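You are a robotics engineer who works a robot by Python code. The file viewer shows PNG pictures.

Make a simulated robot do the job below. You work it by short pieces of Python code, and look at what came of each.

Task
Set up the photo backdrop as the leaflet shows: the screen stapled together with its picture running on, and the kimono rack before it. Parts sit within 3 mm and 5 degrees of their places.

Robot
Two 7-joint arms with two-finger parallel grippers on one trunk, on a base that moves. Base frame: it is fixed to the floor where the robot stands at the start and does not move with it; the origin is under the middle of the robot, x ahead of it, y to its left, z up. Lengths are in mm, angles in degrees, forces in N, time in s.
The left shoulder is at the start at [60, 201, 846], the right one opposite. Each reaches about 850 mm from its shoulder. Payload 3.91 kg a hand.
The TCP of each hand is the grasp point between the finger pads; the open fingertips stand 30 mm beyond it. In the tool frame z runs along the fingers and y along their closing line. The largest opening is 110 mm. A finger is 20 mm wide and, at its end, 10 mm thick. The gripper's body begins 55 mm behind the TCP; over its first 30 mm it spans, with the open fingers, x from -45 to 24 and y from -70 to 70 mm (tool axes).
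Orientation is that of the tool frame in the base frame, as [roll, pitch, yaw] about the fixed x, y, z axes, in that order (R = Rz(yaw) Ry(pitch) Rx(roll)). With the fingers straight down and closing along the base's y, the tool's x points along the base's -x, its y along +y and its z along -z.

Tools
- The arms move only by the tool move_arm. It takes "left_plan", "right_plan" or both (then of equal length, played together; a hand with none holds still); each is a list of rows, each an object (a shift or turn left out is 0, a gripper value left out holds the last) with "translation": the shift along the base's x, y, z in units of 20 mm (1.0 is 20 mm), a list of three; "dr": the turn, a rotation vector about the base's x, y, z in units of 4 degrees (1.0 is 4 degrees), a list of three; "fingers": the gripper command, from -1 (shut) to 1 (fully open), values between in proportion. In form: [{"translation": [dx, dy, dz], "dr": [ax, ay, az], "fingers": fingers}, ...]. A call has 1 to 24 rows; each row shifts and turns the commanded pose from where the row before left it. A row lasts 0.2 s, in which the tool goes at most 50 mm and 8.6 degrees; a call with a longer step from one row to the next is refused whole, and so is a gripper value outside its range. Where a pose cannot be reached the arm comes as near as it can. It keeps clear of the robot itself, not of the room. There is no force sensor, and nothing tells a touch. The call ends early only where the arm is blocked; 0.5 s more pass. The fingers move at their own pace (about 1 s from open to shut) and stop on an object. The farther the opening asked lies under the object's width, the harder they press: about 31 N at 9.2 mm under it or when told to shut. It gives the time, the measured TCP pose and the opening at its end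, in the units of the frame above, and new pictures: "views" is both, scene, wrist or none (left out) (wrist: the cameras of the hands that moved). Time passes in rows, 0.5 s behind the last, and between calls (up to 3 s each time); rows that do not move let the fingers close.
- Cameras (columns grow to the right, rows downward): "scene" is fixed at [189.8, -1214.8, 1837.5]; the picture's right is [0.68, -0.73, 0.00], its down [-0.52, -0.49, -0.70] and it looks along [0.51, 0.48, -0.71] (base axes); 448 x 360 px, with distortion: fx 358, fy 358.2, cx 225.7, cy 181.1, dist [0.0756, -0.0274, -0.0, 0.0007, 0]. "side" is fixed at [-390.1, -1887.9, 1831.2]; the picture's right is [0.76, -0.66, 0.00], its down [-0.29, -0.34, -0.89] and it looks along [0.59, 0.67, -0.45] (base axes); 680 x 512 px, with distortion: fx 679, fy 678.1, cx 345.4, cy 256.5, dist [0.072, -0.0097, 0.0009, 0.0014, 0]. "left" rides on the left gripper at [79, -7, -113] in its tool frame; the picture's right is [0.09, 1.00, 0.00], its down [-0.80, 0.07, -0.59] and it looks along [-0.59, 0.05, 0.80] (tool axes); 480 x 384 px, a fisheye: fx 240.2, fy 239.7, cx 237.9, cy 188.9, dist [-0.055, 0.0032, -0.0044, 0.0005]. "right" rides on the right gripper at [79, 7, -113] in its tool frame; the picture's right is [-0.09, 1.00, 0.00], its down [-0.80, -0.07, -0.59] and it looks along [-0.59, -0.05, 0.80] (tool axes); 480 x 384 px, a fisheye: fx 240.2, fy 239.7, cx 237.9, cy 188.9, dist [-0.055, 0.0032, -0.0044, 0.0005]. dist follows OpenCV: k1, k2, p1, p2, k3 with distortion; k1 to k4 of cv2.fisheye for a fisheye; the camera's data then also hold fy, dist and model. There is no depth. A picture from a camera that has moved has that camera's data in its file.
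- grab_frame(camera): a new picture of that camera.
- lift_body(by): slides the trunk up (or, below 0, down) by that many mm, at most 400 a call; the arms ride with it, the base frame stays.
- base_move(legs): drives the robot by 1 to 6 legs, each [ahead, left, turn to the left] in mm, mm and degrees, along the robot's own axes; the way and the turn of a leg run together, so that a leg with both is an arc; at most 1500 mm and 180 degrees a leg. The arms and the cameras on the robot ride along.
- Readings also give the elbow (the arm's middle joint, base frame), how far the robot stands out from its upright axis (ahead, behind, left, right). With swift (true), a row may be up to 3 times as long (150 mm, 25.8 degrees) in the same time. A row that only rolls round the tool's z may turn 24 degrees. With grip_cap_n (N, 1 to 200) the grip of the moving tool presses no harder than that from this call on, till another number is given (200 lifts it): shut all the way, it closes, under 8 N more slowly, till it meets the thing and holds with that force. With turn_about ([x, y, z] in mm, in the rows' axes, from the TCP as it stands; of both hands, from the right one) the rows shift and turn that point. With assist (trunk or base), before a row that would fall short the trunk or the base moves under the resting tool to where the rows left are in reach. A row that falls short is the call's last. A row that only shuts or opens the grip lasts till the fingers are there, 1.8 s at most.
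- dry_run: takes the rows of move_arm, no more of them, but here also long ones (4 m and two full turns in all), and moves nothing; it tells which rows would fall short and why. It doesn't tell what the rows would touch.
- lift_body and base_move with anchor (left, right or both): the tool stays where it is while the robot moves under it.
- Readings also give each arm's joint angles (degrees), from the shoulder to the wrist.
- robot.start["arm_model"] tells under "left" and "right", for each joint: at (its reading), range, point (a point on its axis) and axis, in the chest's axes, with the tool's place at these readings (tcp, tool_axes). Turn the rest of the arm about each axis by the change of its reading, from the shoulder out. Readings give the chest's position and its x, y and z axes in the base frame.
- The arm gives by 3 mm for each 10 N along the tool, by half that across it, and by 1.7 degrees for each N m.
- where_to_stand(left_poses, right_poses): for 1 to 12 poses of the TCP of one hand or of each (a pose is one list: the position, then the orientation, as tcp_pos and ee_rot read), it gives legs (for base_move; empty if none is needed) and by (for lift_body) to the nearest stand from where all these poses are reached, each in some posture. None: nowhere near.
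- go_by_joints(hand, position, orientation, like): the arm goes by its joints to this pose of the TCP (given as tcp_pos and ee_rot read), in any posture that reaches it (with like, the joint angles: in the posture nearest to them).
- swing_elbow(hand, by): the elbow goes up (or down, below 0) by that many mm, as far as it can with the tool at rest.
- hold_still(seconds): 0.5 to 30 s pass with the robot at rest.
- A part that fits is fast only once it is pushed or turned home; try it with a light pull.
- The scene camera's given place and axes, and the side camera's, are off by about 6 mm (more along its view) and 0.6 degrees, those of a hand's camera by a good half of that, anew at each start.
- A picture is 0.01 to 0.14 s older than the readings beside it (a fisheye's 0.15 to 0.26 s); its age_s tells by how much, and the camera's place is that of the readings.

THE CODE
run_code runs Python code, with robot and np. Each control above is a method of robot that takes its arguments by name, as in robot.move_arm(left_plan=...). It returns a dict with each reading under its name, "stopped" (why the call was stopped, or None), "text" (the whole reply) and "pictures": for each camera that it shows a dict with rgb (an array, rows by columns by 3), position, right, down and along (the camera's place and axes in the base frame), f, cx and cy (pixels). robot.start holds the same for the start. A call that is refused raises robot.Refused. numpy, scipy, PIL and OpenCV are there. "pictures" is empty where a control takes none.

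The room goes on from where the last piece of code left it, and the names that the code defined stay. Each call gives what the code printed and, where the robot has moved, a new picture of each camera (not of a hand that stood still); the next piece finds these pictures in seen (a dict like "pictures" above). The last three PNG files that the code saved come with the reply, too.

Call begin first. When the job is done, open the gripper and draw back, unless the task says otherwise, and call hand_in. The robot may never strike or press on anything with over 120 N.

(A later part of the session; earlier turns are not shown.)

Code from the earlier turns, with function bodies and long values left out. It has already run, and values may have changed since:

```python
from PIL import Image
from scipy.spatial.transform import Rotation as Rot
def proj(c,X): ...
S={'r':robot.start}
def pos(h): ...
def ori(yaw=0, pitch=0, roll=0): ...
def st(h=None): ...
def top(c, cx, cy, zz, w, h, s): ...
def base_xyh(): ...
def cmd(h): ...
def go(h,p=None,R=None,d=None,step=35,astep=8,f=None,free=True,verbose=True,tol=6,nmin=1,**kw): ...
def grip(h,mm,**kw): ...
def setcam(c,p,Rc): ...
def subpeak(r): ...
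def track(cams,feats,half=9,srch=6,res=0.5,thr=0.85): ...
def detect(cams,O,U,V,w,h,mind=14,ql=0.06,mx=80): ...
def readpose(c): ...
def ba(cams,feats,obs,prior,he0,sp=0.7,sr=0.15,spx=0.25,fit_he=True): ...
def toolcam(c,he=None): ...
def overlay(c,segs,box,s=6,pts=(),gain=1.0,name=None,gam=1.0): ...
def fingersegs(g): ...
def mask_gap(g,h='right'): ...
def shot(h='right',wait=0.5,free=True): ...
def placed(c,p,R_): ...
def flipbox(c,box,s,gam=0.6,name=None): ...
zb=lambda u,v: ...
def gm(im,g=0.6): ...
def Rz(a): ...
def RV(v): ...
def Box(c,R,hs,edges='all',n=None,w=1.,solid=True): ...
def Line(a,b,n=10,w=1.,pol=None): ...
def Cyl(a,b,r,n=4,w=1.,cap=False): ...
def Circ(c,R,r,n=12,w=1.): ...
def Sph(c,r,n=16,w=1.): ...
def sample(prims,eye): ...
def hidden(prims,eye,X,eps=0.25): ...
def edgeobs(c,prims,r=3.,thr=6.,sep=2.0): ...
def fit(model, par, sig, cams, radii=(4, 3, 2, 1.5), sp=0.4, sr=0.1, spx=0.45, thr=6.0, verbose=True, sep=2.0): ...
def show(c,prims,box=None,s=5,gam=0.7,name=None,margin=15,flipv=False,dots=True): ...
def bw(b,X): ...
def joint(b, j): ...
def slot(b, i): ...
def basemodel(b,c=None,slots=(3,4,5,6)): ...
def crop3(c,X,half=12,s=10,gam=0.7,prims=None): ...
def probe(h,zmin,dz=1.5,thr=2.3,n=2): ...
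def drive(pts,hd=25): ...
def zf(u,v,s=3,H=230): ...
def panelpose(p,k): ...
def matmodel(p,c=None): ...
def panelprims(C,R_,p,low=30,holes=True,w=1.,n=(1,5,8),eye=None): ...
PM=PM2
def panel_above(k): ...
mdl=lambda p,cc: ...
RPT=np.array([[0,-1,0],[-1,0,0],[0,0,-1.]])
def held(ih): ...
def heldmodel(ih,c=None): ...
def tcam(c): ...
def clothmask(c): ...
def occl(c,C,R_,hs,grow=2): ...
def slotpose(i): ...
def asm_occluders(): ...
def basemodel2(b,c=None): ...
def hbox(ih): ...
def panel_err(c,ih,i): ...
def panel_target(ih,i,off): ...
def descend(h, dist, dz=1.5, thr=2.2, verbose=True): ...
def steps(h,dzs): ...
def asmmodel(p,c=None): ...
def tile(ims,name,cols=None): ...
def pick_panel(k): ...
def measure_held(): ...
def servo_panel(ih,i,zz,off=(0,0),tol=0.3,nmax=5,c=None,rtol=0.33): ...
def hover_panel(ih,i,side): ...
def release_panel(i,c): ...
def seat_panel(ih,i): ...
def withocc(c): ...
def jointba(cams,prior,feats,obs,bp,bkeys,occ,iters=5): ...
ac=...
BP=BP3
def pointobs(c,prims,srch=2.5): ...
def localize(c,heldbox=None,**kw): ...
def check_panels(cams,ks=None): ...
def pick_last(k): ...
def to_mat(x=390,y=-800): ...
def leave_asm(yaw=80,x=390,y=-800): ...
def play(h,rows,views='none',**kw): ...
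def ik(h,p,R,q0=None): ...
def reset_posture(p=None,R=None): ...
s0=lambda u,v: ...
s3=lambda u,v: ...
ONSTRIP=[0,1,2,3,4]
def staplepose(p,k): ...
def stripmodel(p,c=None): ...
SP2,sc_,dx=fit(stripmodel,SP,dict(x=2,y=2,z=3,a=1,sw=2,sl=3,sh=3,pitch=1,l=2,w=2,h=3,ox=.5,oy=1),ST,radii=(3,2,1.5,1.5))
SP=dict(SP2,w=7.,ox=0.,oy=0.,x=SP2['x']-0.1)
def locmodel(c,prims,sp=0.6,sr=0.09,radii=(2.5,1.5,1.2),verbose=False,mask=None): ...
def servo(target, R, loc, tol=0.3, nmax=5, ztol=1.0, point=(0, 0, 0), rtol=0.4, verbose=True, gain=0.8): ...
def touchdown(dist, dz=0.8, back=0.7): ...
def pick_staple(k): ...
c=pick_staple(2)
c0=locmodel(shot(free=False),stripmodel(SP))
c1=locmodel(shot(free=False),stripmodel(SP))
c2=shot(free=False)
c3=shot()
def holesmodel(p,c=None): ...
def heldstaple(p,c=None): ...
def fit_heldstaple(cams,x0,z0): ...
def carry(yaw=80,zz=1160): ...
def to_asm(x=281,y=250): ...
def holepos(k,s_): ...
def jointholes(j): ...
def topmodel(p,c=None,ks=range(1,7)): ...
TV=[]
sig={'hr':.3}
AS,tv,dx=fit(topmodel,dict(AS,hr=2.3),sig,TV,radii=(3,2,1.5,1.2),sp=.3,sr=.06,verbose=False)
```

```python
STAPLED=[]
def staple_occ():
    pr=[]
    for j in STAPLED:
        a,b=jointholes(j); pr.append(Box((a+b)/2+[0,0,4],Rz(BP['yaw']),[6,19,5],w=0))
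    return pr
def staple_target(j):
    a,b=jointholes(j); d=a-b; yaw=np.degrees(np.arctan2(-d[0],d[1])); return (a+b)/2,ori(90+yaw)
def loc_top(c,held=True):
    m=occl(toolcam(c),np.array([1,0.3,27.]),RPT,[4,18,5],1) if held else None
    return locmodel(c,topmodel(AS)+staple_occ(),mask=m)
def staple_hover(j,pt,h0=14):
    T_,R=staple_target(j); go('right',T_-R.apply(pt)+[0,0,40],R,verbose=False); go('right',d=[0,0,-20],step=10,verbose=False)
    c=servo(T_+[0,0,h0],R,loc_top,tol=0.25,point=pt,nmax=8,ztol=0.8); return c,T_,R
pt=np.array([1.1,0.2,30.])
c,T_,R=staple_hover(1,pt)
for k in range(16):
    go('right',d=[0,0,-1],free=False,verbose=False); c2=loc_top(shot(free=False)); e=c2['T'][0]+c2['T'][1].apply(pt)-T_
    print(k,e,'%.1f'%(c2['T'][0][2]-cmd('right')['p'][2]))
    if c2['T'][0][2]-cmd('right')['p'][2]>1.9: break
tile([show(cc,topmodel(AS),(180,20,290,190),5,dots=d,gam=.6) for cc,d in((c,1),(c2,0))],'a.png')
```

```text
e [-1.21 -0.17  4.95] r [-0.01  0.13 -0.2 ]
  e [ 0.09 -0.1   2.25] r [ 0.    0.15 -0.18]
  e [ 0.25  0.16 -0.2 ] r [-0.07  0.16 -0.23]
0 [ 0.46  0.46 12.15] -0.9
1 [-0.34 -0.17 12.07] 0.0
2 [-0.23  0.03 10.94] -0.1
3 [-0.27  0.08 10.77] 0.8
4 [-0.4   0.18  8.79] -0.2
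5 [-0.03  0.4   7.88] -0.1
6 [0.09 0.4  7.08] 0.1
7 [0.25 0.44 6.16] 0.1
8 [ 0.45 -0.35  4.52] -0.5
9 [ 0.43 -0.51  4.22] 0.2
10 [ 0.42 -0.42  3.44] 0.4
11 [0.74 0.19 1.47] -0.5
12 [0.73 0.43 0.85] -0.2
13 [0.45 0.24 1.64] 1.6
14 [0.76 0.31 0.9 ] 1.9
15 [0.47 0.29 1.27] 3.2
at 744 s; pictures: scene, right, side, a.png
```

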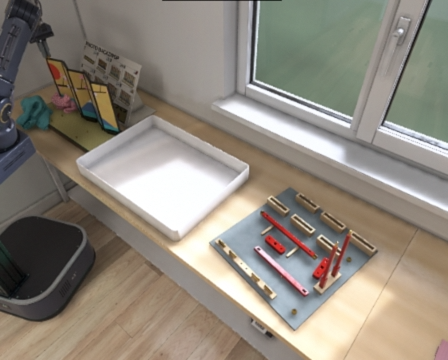

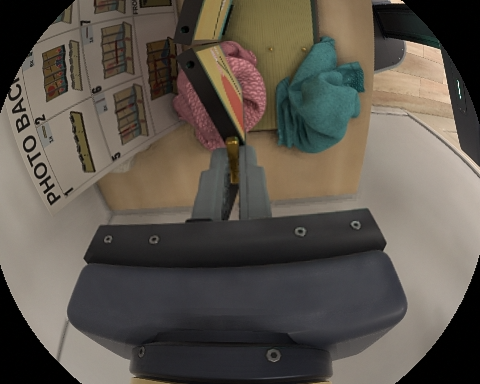

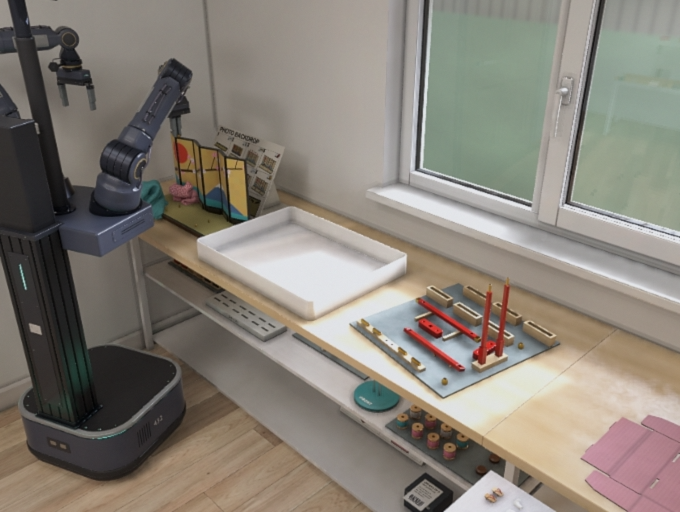

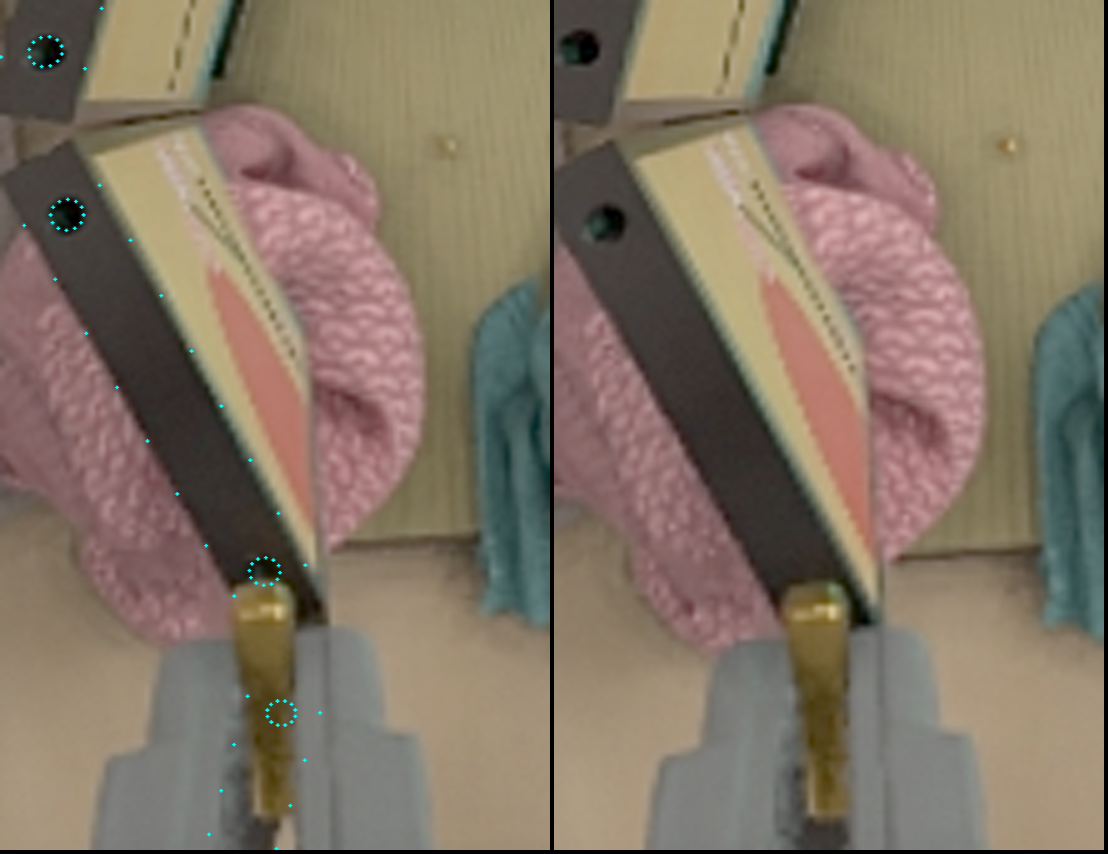

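```python
steps('right',[-1,-1,-1]); c3=loc_top(shot(free=False)); print(c3['T'][0]+c3['T'][1].apply(pt)-T_)
steps('right',[2,2,1.5]); grip('right',16); go('right',d=[0,0,30],step=10); STAPLED.append(1)
def inspect_staple(j):
    T_,R=staple_target(j); out=[]
    go('right',T_+[-10,0,75],verbose=False); go('right',T_+[8,0,60],ori(3.5,35),verbose=False); c=loc_top(shot(),False)
    Rj=Rz(BP['yaw']); pr=[Box(T_+[0,0,3.85],Rj,[3.7,16.6,3.85],edges='sil',n=(1,5,2))]
    go('right',T_+[0,0,90],ori(30),verbose=False)
    u,v=np.round(proj(c,T_)[0]).astype(int); box=(u-45,max(0,v-30),u+45,v+25)
    return [show(c,pr,box,8,dots=d,gam=.55,flipv=True) for d in(0,1)]
tile(inspect_staple(1),'a.png')
```

```text
1082.5/1086.5 1081.5/1086.5 1080.5/1086.5
[0.56 0.36 1.02]
1082.5/1086.5 1084.5/1086.6 1086.0/1086.6
right cmd [ 786.6   471.38 1115.97] err [ 0.2  -1.78  0.93] rerr [ 0.09  0.08 -0.15] gap 15.7 q4 63.5
at 755 s; pictures: scene, right, side, a.png
```

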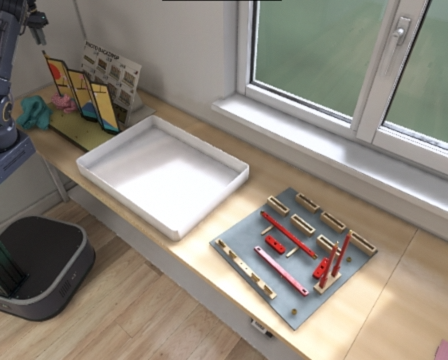

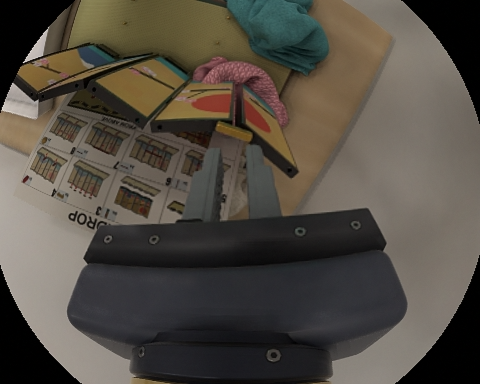

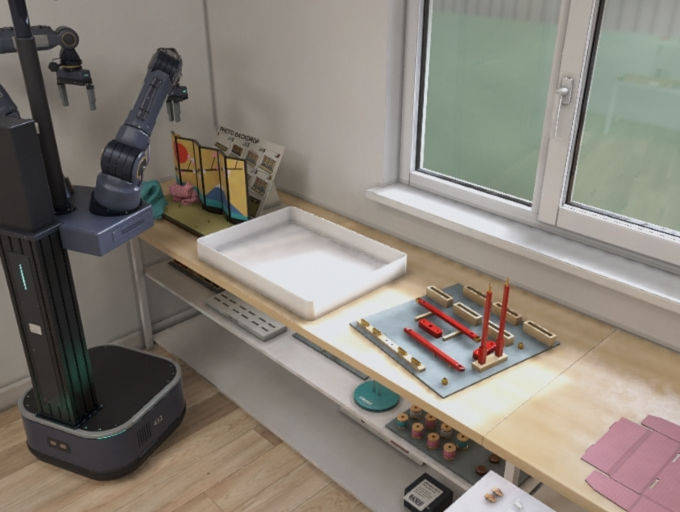

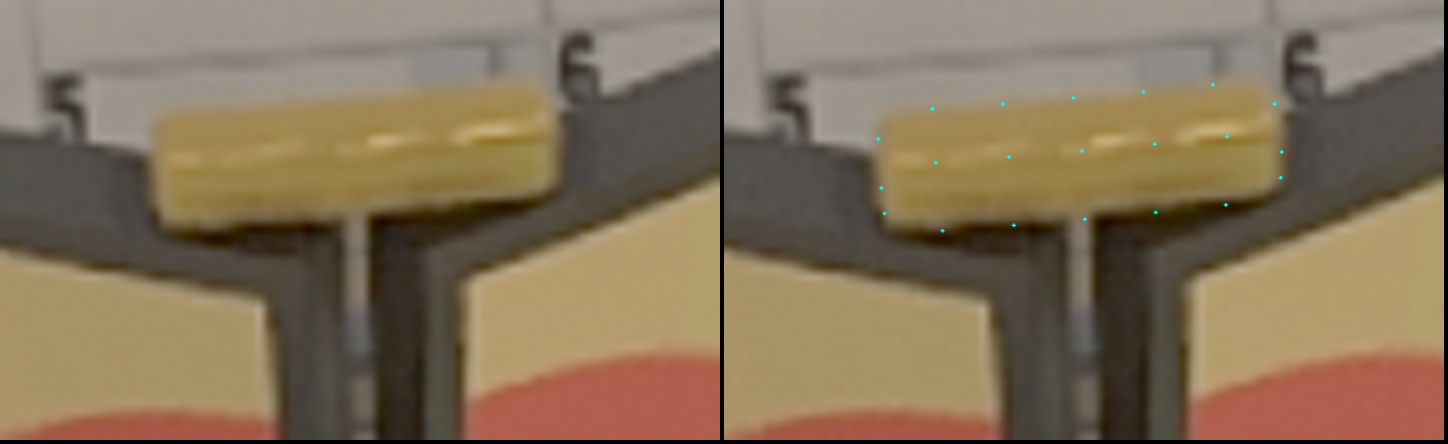

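```python
def check_posture():
    q=S['r']['right_joint angles']
    if abs(q[2])>35: reset_posture()
def to_stand(x,y):
    drive([(255,150),(min(x,255),y)]+([(x,y)] if x>260 else []))
def fetch_staple(k):
    p=cmd('right')['p']; go('right',[p[0],p[1],max(p[2],1150)],verbose=False); carry(); check_posture(); to_stand(83,-715)
    C,R_=staplepose(SP,k); R=ori(90+SP['a']); grip('right',15,grip_cap_n=200)
    go('right',C+[0,0,130],R,verbose=False); go('right',C+[0,0,48],R,verbose=False)
    loc=lambda c:locmodel(c,stripmodel(SP)); g=(0,0.3,0)
    c=servo(C+[0,0,43],R,loc,tol=0.6,point=g,verbose=False)
    go('right',d=[0,0,-9.5],step=5,free=False,verbose=False)
    c=servo(C+[0,0,31.],R,loc,tol=0.4,rtol=0.6,ztol=0.45,point=g,nmax=7,verbose=False); print('grasp err',c['e'])
    gp=grip('right',0); assert 6<gp<8.2,gp
    c1=loc(shot(free=False)); pin=c1['T'][1].inv().apply(C+R_@[-.17,-.23,0]-c1['T'][0]); print('gap',gp,'in hand',pin)
    steps('right',[2,2,3,3,5]); c2=shot(free=False); go('right',d=[0,0,40],step=15,verbose=False); ONSTRIP.remove(k)
    go('right',d=[-25,20,0],verbose=False); c3=shot(); hs=fit_heldstaple([c2,c3],pin[0],pin[2])
    carry(); check_posture(); to_asm()
    return np.array([(pin[0]+hs['x']-0.3)/2,0.2,pin[2]+0.4]),overlay(c3,[],(200,115,270,195),6,gam=.8)
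def put_staple(j,pt):
    go('right',[815,100,1160],ori(90),verbose=False)
    T_,R=staple_target(j); go('right',T_+[0,0,90],R,verbose=False)
    c,T_,R=staple_hover(j,pt,13); log=[]
    for k in range(18):
        go('right',d=[0,0,-1],free=False,verbose=False); c2=loc_top(shot(free=False)); e=c2['T'][0]+c2['T'][1].apply(pt)-T_; dfl=c2['T'][0][2]-cmd('right')['p'][2]
        log.append('%.1f,%.1f,%.1f|%.1f'%(*e,dfl))
        if dfl>2.4: break
    print(' '.join(log))
    if e[2]>1.8: print('NOT IN'); return False,[show(c2,topmodel(AS),(180,20,290,190),5,gam=.6)]
    steps('right',[-1.5,-1.5]); c3=loc_top(shot(free=False)); print('seated',c3['T'][0]+c3['T'][1].apply(pt)-T_)
    go('right',d=[0,0,c3['T'][0][2]-cmd('right')['p'][2]-0.6],free=False,verbose=False); grip('right',16); go('right',d=[0,0,30],step=10,verbose=False); STAPLED.append(j)
    return True,inspect_staple(j)
pt,im=fetch_staple(0); ok,ims=put_staple(2,pt); tile([im]+ims,'a.png')
```

```text
base [  67.8 -720.8   25.1] chest [70.9, -723.1, 1135.1]
grasp err [ 0.    0.05 -1.1 ]
gap 6.9 in hand [ 0.01  0.36 30.02]
830.4/831.3 832.4/831.9 835.4/836.9 838.4/839.4 843.4/842.9
n [6, 8] med|e| 0.20 x=-0.76(0.16) y=0.61(0.14)
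base [277.5 237.7  25.8] chest [280.5, 236.7, 1133.6]
  e [-0.74  2.23  6.34] r [-0.1  -0.07  0.22]
  e [ 0.53 -0.57  1.95] r [-0.14 -0.07  0.17]
  e [ 0.77 -0.51  0.27] r [-0.13 -0.04  0.16]
  e [ 0.18  0.34 -0.8 ] r [-0.21 -0.09  0.19]
  e [-0.31 -0.38  0.26] r [-0.16 -0.05  0.15]
  e [-0.25 -0.77  0.15] r [-0.17 -0.05  0.15]
  e [ 0.66  0.21 -0.76] r [-0.08 -0.03  0.1 ]
  e [ 0.01 -0.67  0.27] r [-0.18 -0.06  0.14]
0.5,-0.4,12.1|-0.7 -0.2,0.4,10.9|-0.9 0.0,0.2,10.9|0.1 -0.4,1.2,8.7|-1.1 -0.5,1.4,8.9|0.0 -0.3,1.3,8.2|0.4 -1.3,0.9,7.1|0.3 -0.9,1.3,7.3|1.5 -0.1,1.1,8.5|3.6
NOT IN
at 818 s; pictures: scene, right, left, side, a.png
```

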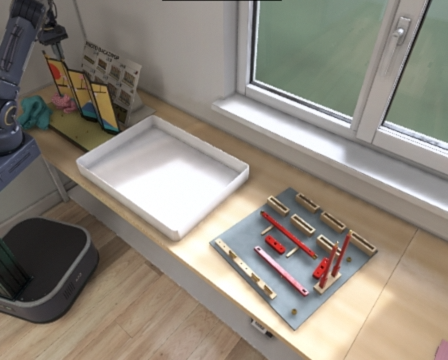

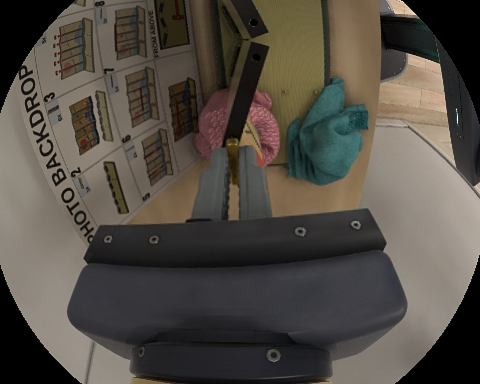

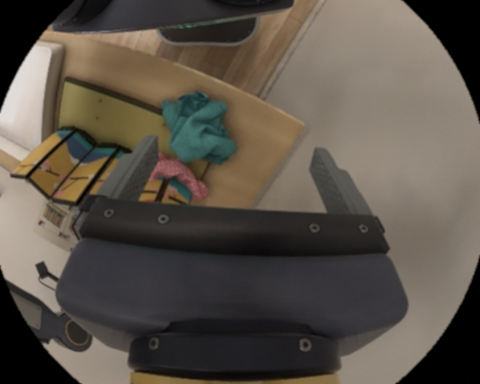

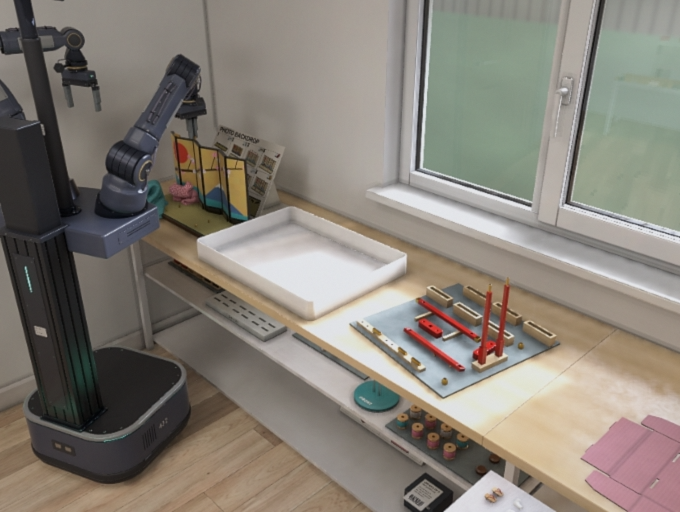

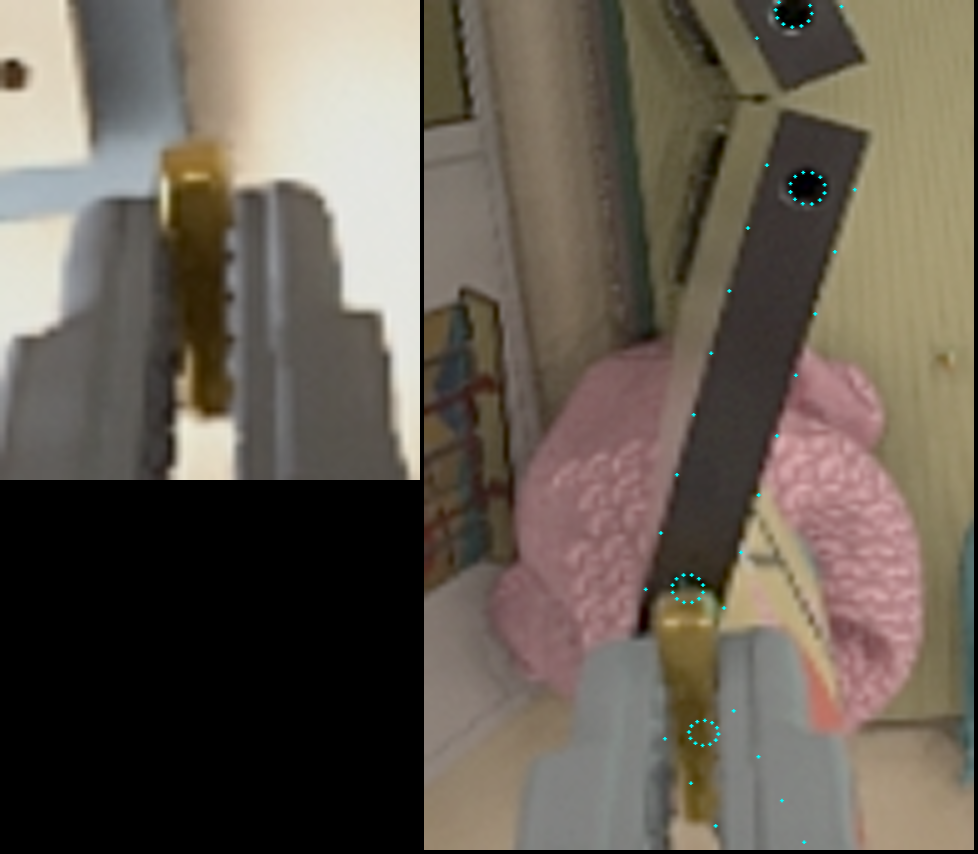

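```python
def refit_tops(j,pt):
    T_,R=staple_target(j); cams=[]
    for d in ([-22,12,26],[20,20,26]):
        go('right',T_-R.apply(pt)+d,R,verbose=False,step=20); c=shot(); c['mask']=c['mask']*occl(toolcam(c),np.array([1,0.3,27.]),RPT,[4,18,5],1); cams.append(localize(c,verbose=False))
    sig={}
    for k in range(max(1,j),min(6,j+2)+1): sig.update({f'x{k}':.7,f'y{k}':.7,f'a{k}':.4})
    old=jointholes(j); p,_,_=fit(lambda p,c:topmodel(p)+staple_occ(),AS,sig,cams,radii=(2.5,1.5,1.2),sp=.2,sr=.05,verbose=False); AS.update(p)
    new=jointholes(j); print('holes moved',new[0]-old[0],new[1]-old[1],'span %.2f'%np.linalg.norm(new[0]-new[1]))
def insert(T_,pt,loc,entry,tol=0.4,dz=0.8,fast=1.5,nmax=45,dmax=2.4,lead=1.8):
    # lower tool point pt onto T_; above 'entry-lead' lateral error is corrected before each step
    log=[]; c=loc(shot(free=False)); zref=np.clip(c['T'][0][2]-cmd('right')['p'][2],-1,1)*0.5; blocked=0
    for k in range(nmax):
        e=c['T'][0]+c['T'][1].apply(pt)-T_; dfl=c['T'][0][2]-cmd('right')['p'][2]-zref; log.append('%.1f,%.1f,%.1f|%.1f'%(*e,dfl))
        lat=np.abs(e[:2]).max()
        if e[2]>entry-lead:
            if dfl>1.7:
                blocked+=1
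                if blocked>2: break
                d=[0,0,dfl+1.2]
            elif lat>tol: d=[-0.8*e[0],-0.8*e[1],max(0,dfl-0.3) if dfl>1 else 0]
            else: d=[-0.5*e[0],-0.5*e[1],-min(max(dz,e[2]-entry-1.5),4)]
        else:
            if dfl>dmax: break
            d=[-0.3*e[0],-0.3*e[1],-fast]
        go('right',d=d,free=False,verbose=False); c=loc(shot(free=False))
    print(' '.join(log)); return e,c
def put_staple(j,pt,first=True):
    if first:
        go('right',[815,100,1160],ori(90),verbose=False); T_,R=staple_target(j); go('right',T_+[0,0,90],R,verbose=False)
    refit_tops(j,pt); T_,R=staple_target(j)
    go('right',T_-R.apply(pt)+[0,0,24],R,verbose=False); go('right',d=[0,0,-10],step=10,verbose=False)
    e,c2=insert(T_,pt,loc_top,9.)
    if e[2]>1.8: print('NOT IN'); return False,[show(c2,topmodel(AS),(180,20,290,190),5,gam=.6)]
    steps('right',[-1.5,-1.5]); c3=loc_top(shot(free=False)); print('seated',c3['T'][0]+c3['T'][1].apply(pt)-T_)
    go('right',d=[0,0,c3['T'][0][2]-cmd('right')['p'][2]-0.6],free=False,verbose=False); grip('right',16); go('right',d=[0,0,30],step=10,verbose=False); STAPLED.append(j)
    return True,inspect_staple(j)
go('right',d=[0,0,20],step=7); c=shot(); print(pt); hs=fit_heldstaple([c],pt[0],30.02)
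ok,ims=put_staple(2,pt,False); tile(ims,'a.png')
```

```text
right cmd [ 810.27  391.07 1110.63] err [ 0.83  0.53 -0.43] rerr [-0.12 -0.01  0.1 ] gap 6.9 q4 71.0
[-0.52  0.2  30.42]
n [7] med|e| 0.26 x=-0.12(0.21) y=0.53(0.19)
holes moved [-0.16  0.01  0.  ] [-0.54 -0.31  0.  ] span 24.38
-1.1,-0.0,13.6|-0.1 0.7,-0.2,13.5|-0.2 0.3,0.4,14.0|0.3 -0.5,-0.2,13.1|-0.5 -0.3,-0.0,12.5|-1.1 0.5,-0.7,11.8|0.2 0.2,0.3,10.4|-1.2 0.2,0.3,10.4|-0.4 -0.2,-0.5,9.1|-0.9 0.9,0.2,10.2|0.2 -0.5,0.3,10.1|0.1 0.4,-0.3,10.2|0.1 0.5,-0.3,10.1|0.1 -0.2,0.7,8.7|-1.3 0.0,0.5,10.1|0.0 0.1,-1.2,10.6|0.6 -0.2,-0.1,10.0|-0.0 -0.2,-0.1,9.9|0.7 -0.1,0.3,9.4|1.0 -0.0,0.4,8.6|1.0 -0.2,0.0,7.1|0.3 -0.2,0.1,4.9|-0.4 -0.0,0.1,2.8|-1.0 -0.7,0.0,1.5|-0.8 0.0,0.5,0.2|-0.6 0.2,0.7,0.3|1.0 0.1,0.7,0.3|2.5
1082.2/1085.7 1080.7/1085.6
seated [-0.02  0.46  0.27]
at 859 s; pictures: scene, right, side, a.png
```

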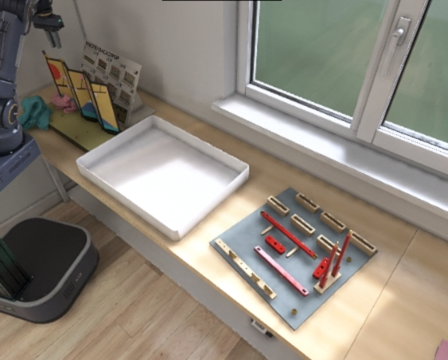

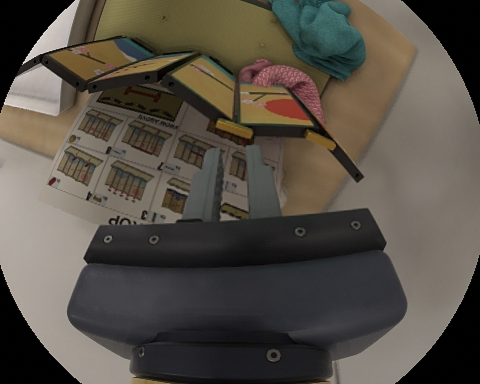

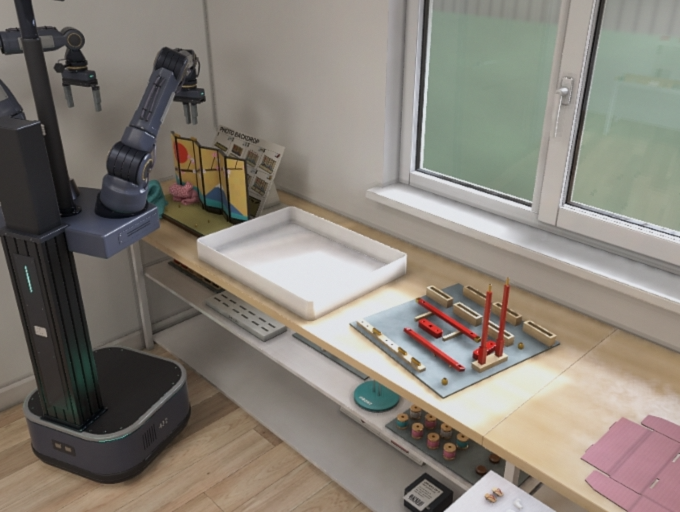

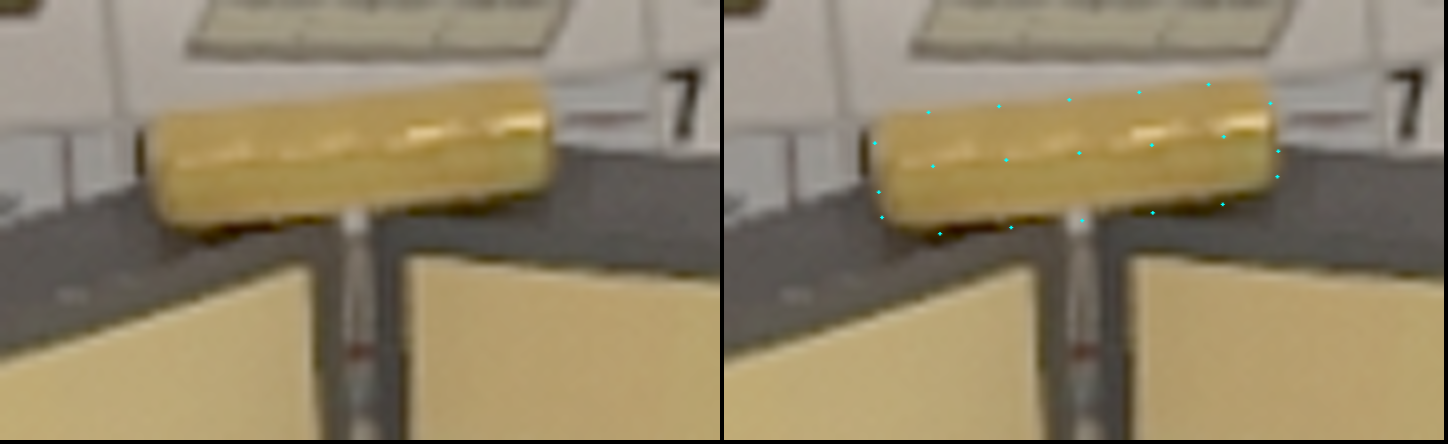

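```python
pt,im=fetch_staple(1); ok,ims=put_staple(3,pt); tile([im]+ims,'a.png')
```

```text
base [  83.3 -722.6   25.8] chest [84.9, -723.4, 1134.9]
grasp err [ 0.32  0.31 -0.22]
gap 6.8 in hand [ 0.47  0.14 30.89]
832.4/830.8 834.4/834.9 837.4/838.3 840.4/840.4 845.4/844.5
n [8, 8] med|e| 0.20 x=0.64(0.13) y=0.66(0.16)
base [276.7 239.7  26.2] chest [277.0, 240.1, 1135.3]
holes moved [ 0.33 -0.12  0.  ] [-0.34 -0.23  0.  ] span 24.32
0.1,-1.3,14.8|0.4 0.5,0.0,14.7|0.2 -0.0,0.6,14.2|-0.2 -0.4,-0.4,14.5|0.0 -0.5,-0.4,14.4|-0.1 -0.1,-0.0,15.3|0.9 0.0,0.4,10.7|0.2 0.3,0.2,9.4|-0.2 0.5,0.1,8.9|0.0 0.4,-0.0,9.0|0.1 -0.8,-0.2,9.5|0.7 0.1,0.7,8.7|-0.1 0.1,0.6,8.7|-0.1 -0.1,-0.3,8.5|-0.4 0.0,-0.5,8.5|0.5 -1.1,0.4,8.5|0.5 0.1,-0.4,9.4|1.3 0.8,0.6,6.4|-0.9 0.9,0.2,6.1|0.3 0.4,-0.5,4.0|-0.3 0.2,-0.0,2.1|-0.6 0.5,-0.4,1.0|-0.3 0.1,0.2,0.0|0.3 0.4,0.1,-0.1|1.7 0.4,0.3,-0.6|2.6
1081.4/1085.9 1079.9/1085.9
seated [ 0.42  0.29 -0.36]
at 936 s; pictures: scene, right, left, side, a.png
```

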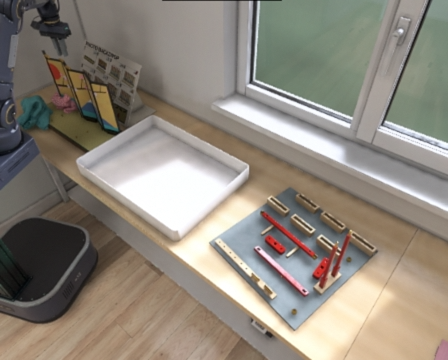

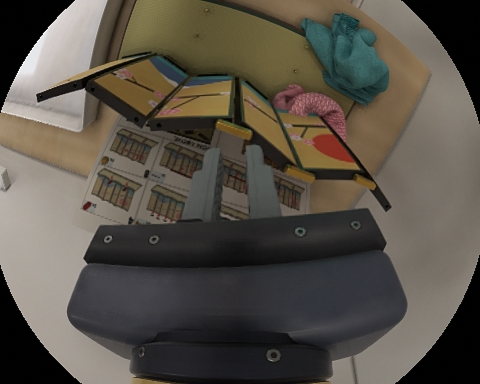

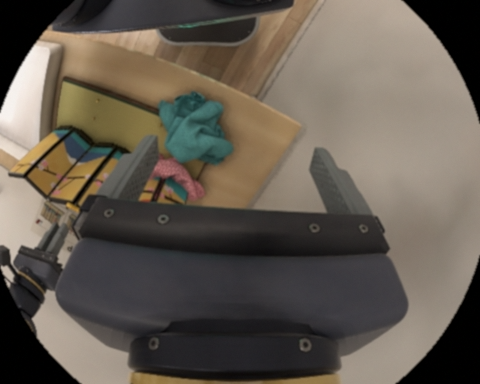

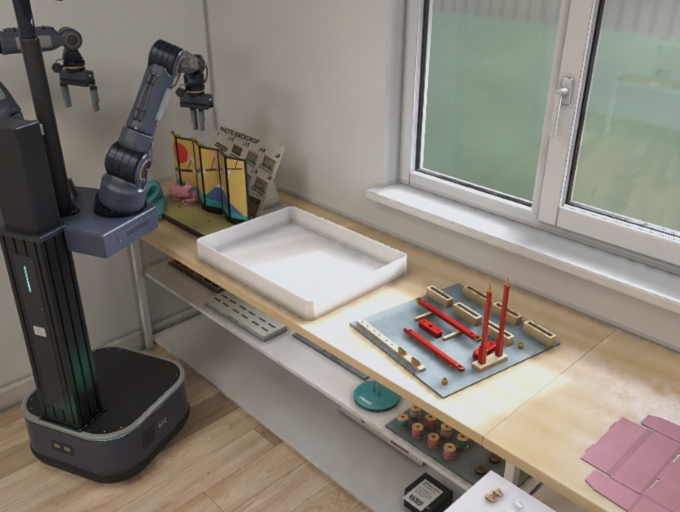

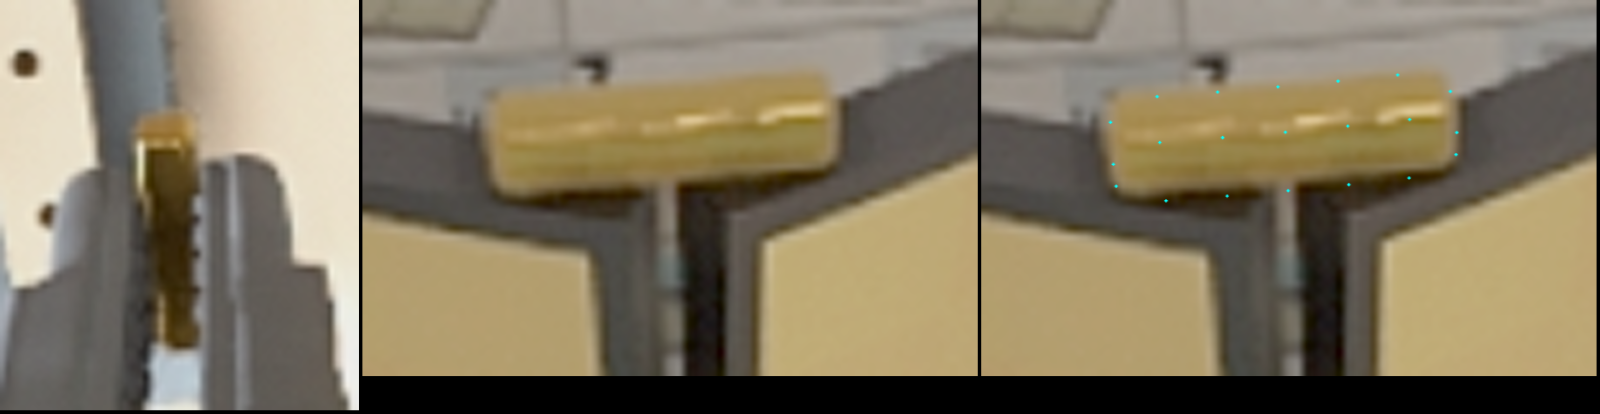

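```python
pt,im=fetch_staple(3); ok,ims=put_staple(4,pt); al=[im]+ims
if ok:
    pt,im=fetch_staple(4); ok,ims=put_staple(5,pt); al+=[im]+ims
tile(al,'a.png',3)
```

```text
base [  86.5 -709.4   27.6] chest [88.3, -705.4, 1134.1]
grasp err [0.18 0.14 0.04]
gap 6.9 in hand [ 0.95  0.78 31.18]
831.3/831.5 833.3/832.6 836.3/836.7 839.3/838.0 844.3/844.8
n [8, 10] med|e| 0.50 x=0.88(0.14) y=-0.02(0.17)
base [294.8 252.7  24.5] chest [297.8, 253.4, 1134.2]
holes moved [0.4  0.11 0.  ] [-0.04 -0.37  0.  ] span 24.44
-0.8,-0.2,14.6|0.3 0.3,0.5,13.1|-1.2 0.3,0.6,13.2|-1.1 0.3,0.6,13.2|-1.2 0.3,0.6,13.2|-1.2 -0.1,-0.7,13.5|-0.8 0.2,-0.2,14.4|0.1 0.6,0.2,11.1|0.7 0.5,0.3,10.6|0.2 -0.2,-0.4,10.5|0.1 -0.3,-0.5,10.4|-0.1 -0.3,-0.5,10.4|-0.1 -0.0,0.8,10.6|0.2 0.4,0.4,9.9|-0.5 -0.7,-0.3,9.5|-1.0 -0.6,-0.3,9.8|-0.6 0.5,0.4,9.9|-0.5 0.5,0.4,10.0|-0.4 -0.6,-0.1,11.0|0.5 -0.3,-0.3,10.5|0.1 0.5,0.2,9.6|-0.1 0.5,0.4,9.5|-0.1 -0.8,-0.1,8.9|-0.8 -0.2,-0.8,8.8|-0.9 0.1,0.3,9.0|-0.6 0.1,0.3,8.8|-0.1 0.6,-0.3,8.1|0.1 0.2,0.4,8.1|0.0 -0.3,-0.7,6.2|-1.0 0.2,0.4,5.7|-0.0 -0.1,0.4,3.8|-0.4 -0.2,0.4,2.4|-0.3 0.3,0.1,1.0|-0.2 0.0,0.0,1.0|1.2 -0.1,-0.1,0.9|2.7
1083.3/1086.9 1081.8/1086.8
seated [-0.01 -0.13  0.11]
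base [  89.  -718.2   24.1] chest [89.7, -719.0, 1133.9]
grasp err [0.23 0.29 0.32]
gap 6.9 in hand [ 0.31  0.4  31.48]
831.7/831.1 833.7/832.8 836.7/835.2 839.7/839.0 844.7/843.8
n [8, 5] med|e| 0.16 x=0.39(0.14) y=0.71(0.17)
base [285.3 235.9  24.4] chest [285.3, 233.3, 1133.7]
holes moved [-0.04 -0.19  0.  ] [ 0.15 -0.26  0.  ] span 24.68
0.3,0.3,14.6|0.2 0.9,0.0,10.5|0.2 0.3,0.1,10.6|0.2 -0.4,0.3,9.9|0.3 -0.1,0.4,9.0|0.2 -0.4,-0.7,8.6|0.6 0.5,0.5,8.6|0.7 -0.4,-0.7,8.6|0.6 -0.1,0.6,8.6|0.6 0.6,0.4,7.2|-0.8 -0.5,0.0,8.1|0.1 -0.6,0.1,8.1|0.1 -0.1,-0.3,7.7|-0.3 0.5,-0.5,6.3|-0.8 0.4,-0.1,5.1|-0.6 0.6,-0.5,3.6|-0.6 0.3,0.2,2.5|-0.2 0.3,0.2,0.4|-0.8 0.2,0.3,0.3|0.6 0.3,0.4,-0.0|1.8 0.3,0.3,-0.1|3.3
1082.1/1087.5 1080.6/1086.9
seated [ 0.34  0.29 -0.06]
at 1098 s; pictures: scene, right, left, side, a.png
```

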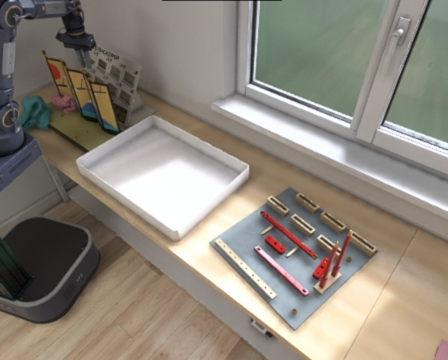

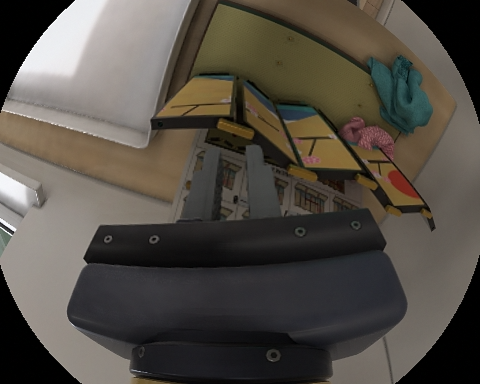

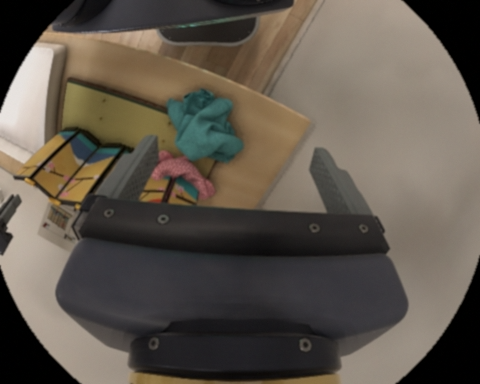

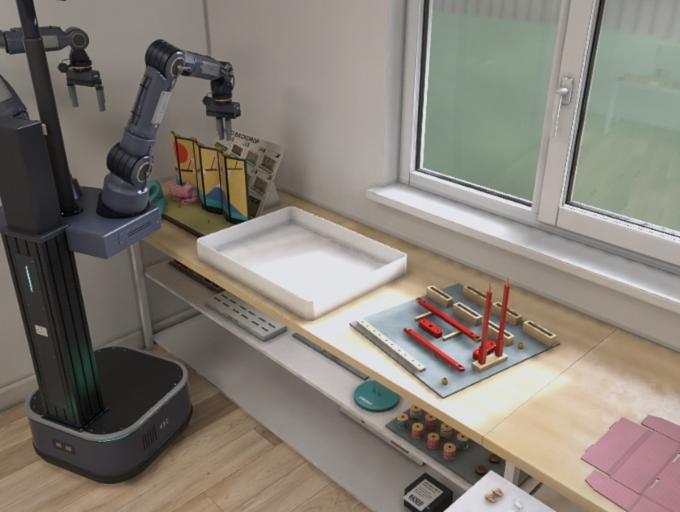

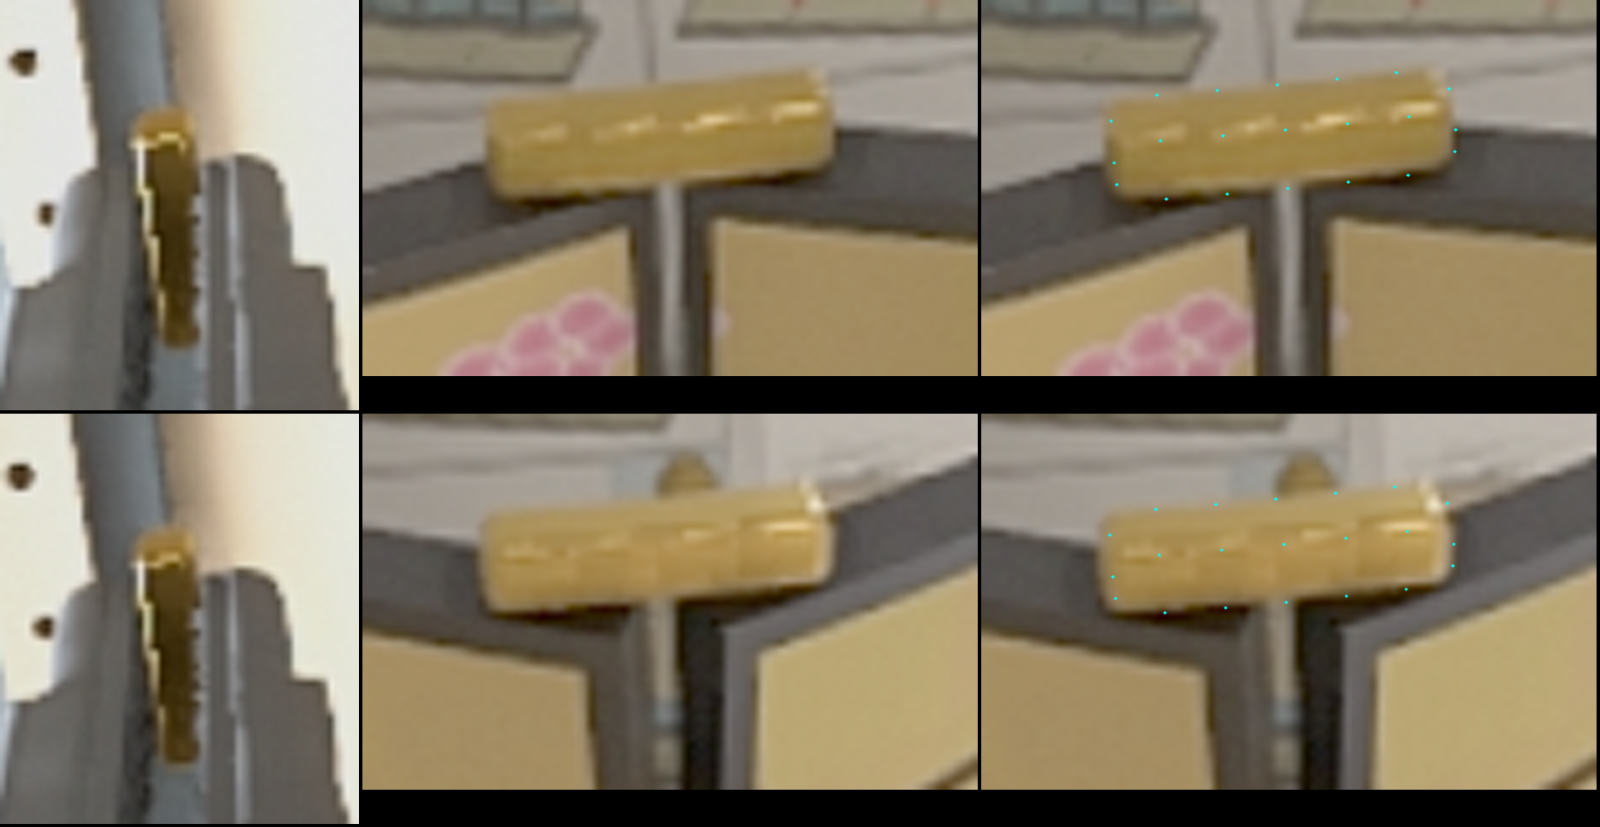

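```python
grip('right',0)
for j in (5,4,3,2,1):
    T_,R=staple_target(j); go('right',T_+[0,0,62],R,verbose=False); go('right',T_+[0,0,41],step=8,verbose=False)
    steps('right',[-2,-2,-2,-1.5,-1.5]); c=localize(shot(free=False),verbose=False); print(j,'fingertips over panel top: %.1f'%(c['T'][0][2]-30-T_[2]))
    go('right',T_+[0,0,62],free=False,verbose=False,step=8)
go('right',[790,330,1150],ori(30),verbose=False); drive([(110,300)]); check_posture()
go('right',[680,300,1080],ori(3.5),verbose=False); PV=[]
for p,a in [([705,204,850],(3.5,0,0)),([735,204,850],(3.5,25,0)),([700,260,860],(3.5,10,-20)),([690,350,860],(3.5,10,20)),([700,404,850],(3.5,0,0)),([725,404,850],(3.5,25,0))]:
    go('right',p,ori(*a),verbose=False); PV.append(localize(shot(),verbose=False)); print(S['r']['right_joint angles'])
go('right',[680,330,960],ori(3.5),verbose=False)
def pinpos(b,sx,sy): return bw(b,[b['fx']+sx*b['fd'],b.get('fy0',0)+sy*b['fy'],0])
ims=[]
for sy,cs_ in((-1,PV[:3]),(1,PV[3:])):
    for sx in(1,-1): ims+=[crop3(c,pinpos(BP,sx,sy),12,10,gam=.6) for c in cs_]
tile(ims,'a.png',6)
```

```text
1094.4/1095.4 1092.4/1095.3 1090.4/1095.2 1088.9/1095.2 1087.4/1095.2
5 fingertips over panel top: 9.6
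1094.4/1094.5 1092.4/1095.3 1090.4/1095.2 1088.9/1095.0 1087.4/1095.0
4 fingertips over panel top: 9.6
1094.3/1094.7 1092.3/1094.7 1090.3/1094.6 1088.8/1094.6 1087.3/1094.6
3 fingertips over panel top: 9.8
1094.4/1094.3 1092.4/1094.3 1090.4/1094.2 1088.9/1094.2 1087.4/1094.2
2 fingertips over panel top: 9.7
1094.5/1095.2 1092.5/1095.2 1090.5/1095.2 1089.0/1095.1 1087.5/1095.1
1 fingertips over panel top: 9.7
base [109.3 299.9  24.2] chest [107.0, 302.4, 1134.2]
[10.1, 52.8, -12.8, 87.7, -15.9, 34.9, 16.1]
[0.2, 53.6, -27.3, 100.1, -19.5, -1.3, 24.7]
[-21.5, 64.8, -39.0, 89.8, -14.5, 31.2, 33.8]
[8.3, 53.4, -1.5, 94.3, -2.9, 15.2, 13.4]
[-12.0, 67.6, -17.6, 70.6, -5.4, 44.6, 29.5]
[-26.1, 69.6, -33.7, 85.2, -9.6, 12.5, 43.2]
at 1148 s; pictures: scene, right, left, side, a.png
```

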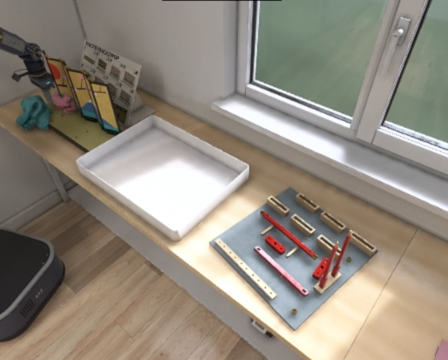

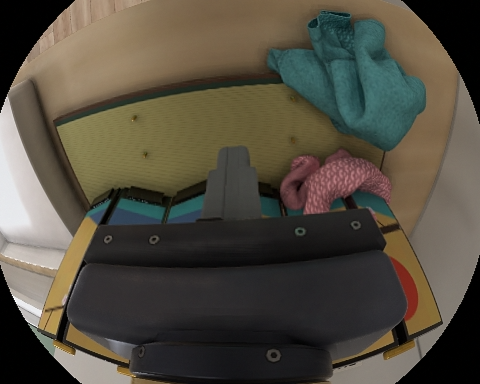

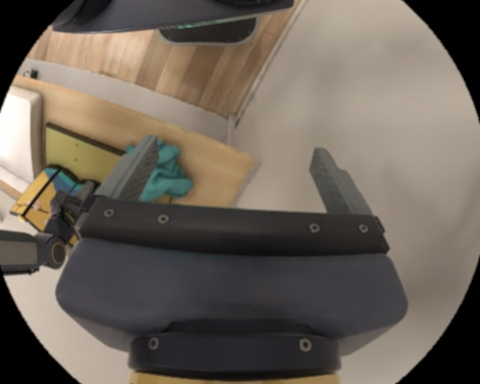

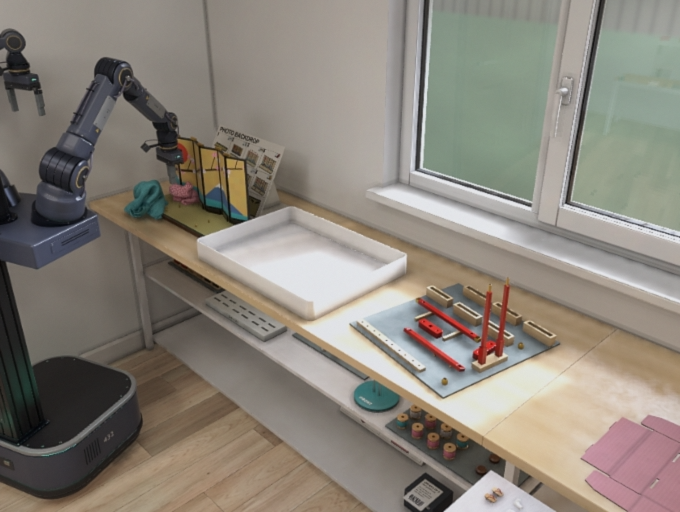

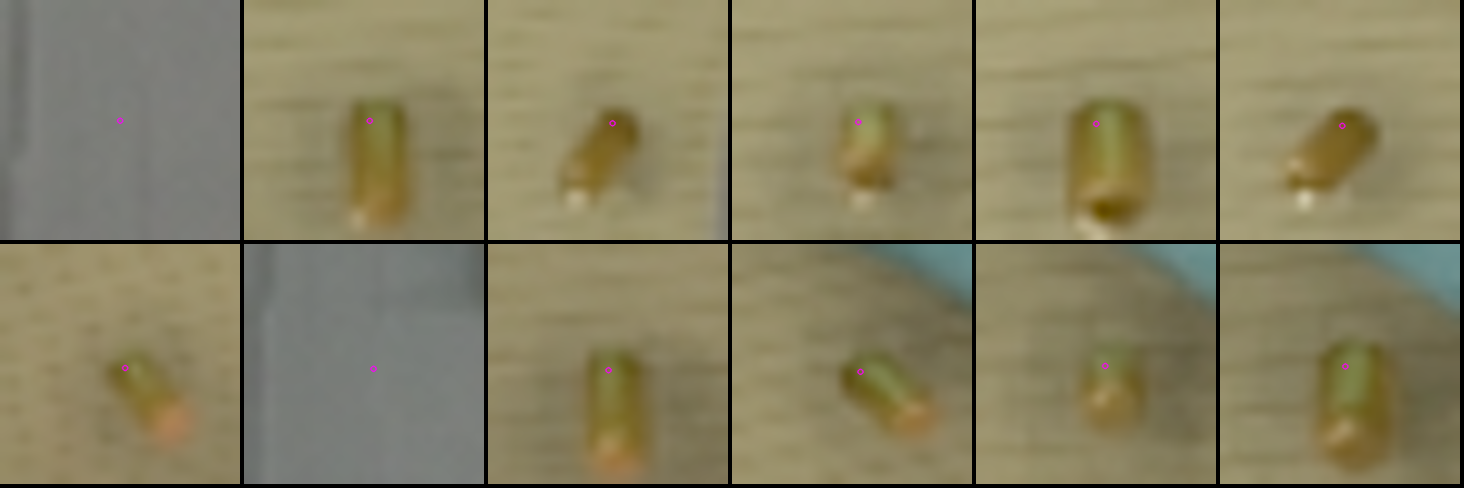

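```python
BP.update(fy0=0.3,fr=2.0)
def pinprims(b): return [Cyl(pinpos(b,sx,sy)+[0,0,1],pinpos(b,sx,sy)+[0,0,7.5],b['fr'],n=4,w=1.5) for sx in(1,-1) for sy in(1,-1)]
cams=[dict(c) for c in PV]+[dict(c,mask=c['emask']) for c in ac]
for c in cams: c.pop('mask0',None)
b2,cc,_=fit(lambda b,c:pinprims(b),BP,dict(fx=1,fd=.5,fy=.5,fy0=1,fr=.5),cams,radii=(1.5,1.2,1.2),sp=0.05,sr=0.02,thr=2.5,sep=1.2)
b3,cc,_=fit(lambda b,c:pinprims(b),BP,dict(fx=1,fd=.5,fy=.5,fy0=1,fr=.5),cams[:6],radii=(1.5,1.2,1.2),sp=0.05,sr=0.02,thr=2.5,sep=1.2)
BP=b2
go('right',[660,200,1100],verbose=False); carry(20,1180); check_posture(); drive([(150,100),(190,-780)])
RV_=[]
go('right',[760,-840,1000],ori(-6),verbose=False); RV_.append(shot())
for p,a in [([830,-850,900],(-6,0,0)),([800,-930,900],(-6,0,0)),([860,-780,900],(-6,10,0)),([800,-800,900],(84,0,0)),([840,-900,930],(-50,0,0))]:
    go('right',[p[0],p[1],max(p[2],940)],ori(*a),verbose=False); go('right',p,verbose=False); RV_.append(shot())
go('right',[760,-840,1000],ori(-6),verbose=False)
Image.fromarray(gm(top(RV_[0],810,-880,800,440,330,3),0.8)).save('a.png')
tile([overlay(RV_[1],[],(40,0,440,200),2,gam=.8,),overlay(RV_[5],[],(40,0,440,200),2,gam=.8),overlay(RV_[2],[],(40,0,440,200),2,gam=.8),overlay(RV_[4],[],(40,0,440,200),2,gam=.8)],'b.png',2)
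```

```text
n [24, 28, 30, 32, 24, 31, 29, 23, 20, 18, 30, 16, 32, 22, 16, 8, 16, 16, 16, 12, 32, 27, 16, 16, 14, 14, 22, 8, 12, 6, 6, 20, 8, 0, 16, 24, 0] med|e| 0.29 fx=-99.43(0.03) fd=27.80(0.03) fy=100.02(0.03) fy0=0.60(0.03) fr=2.41(0.02)
n [24, 28, 30, 32, 24, 31] med|e| 0.14 fx=-99.45(0.07) fd=27.90(0.05) fy=99.94(0.05) fy0=0.62(0.04) fr=2.42(0.03)
base [ 186.4 -762.9   25.7] chest [188.8, -763.8, 1134.1]
at 1181 s; pictures: scene, right, left, side, a.png, b.png
```

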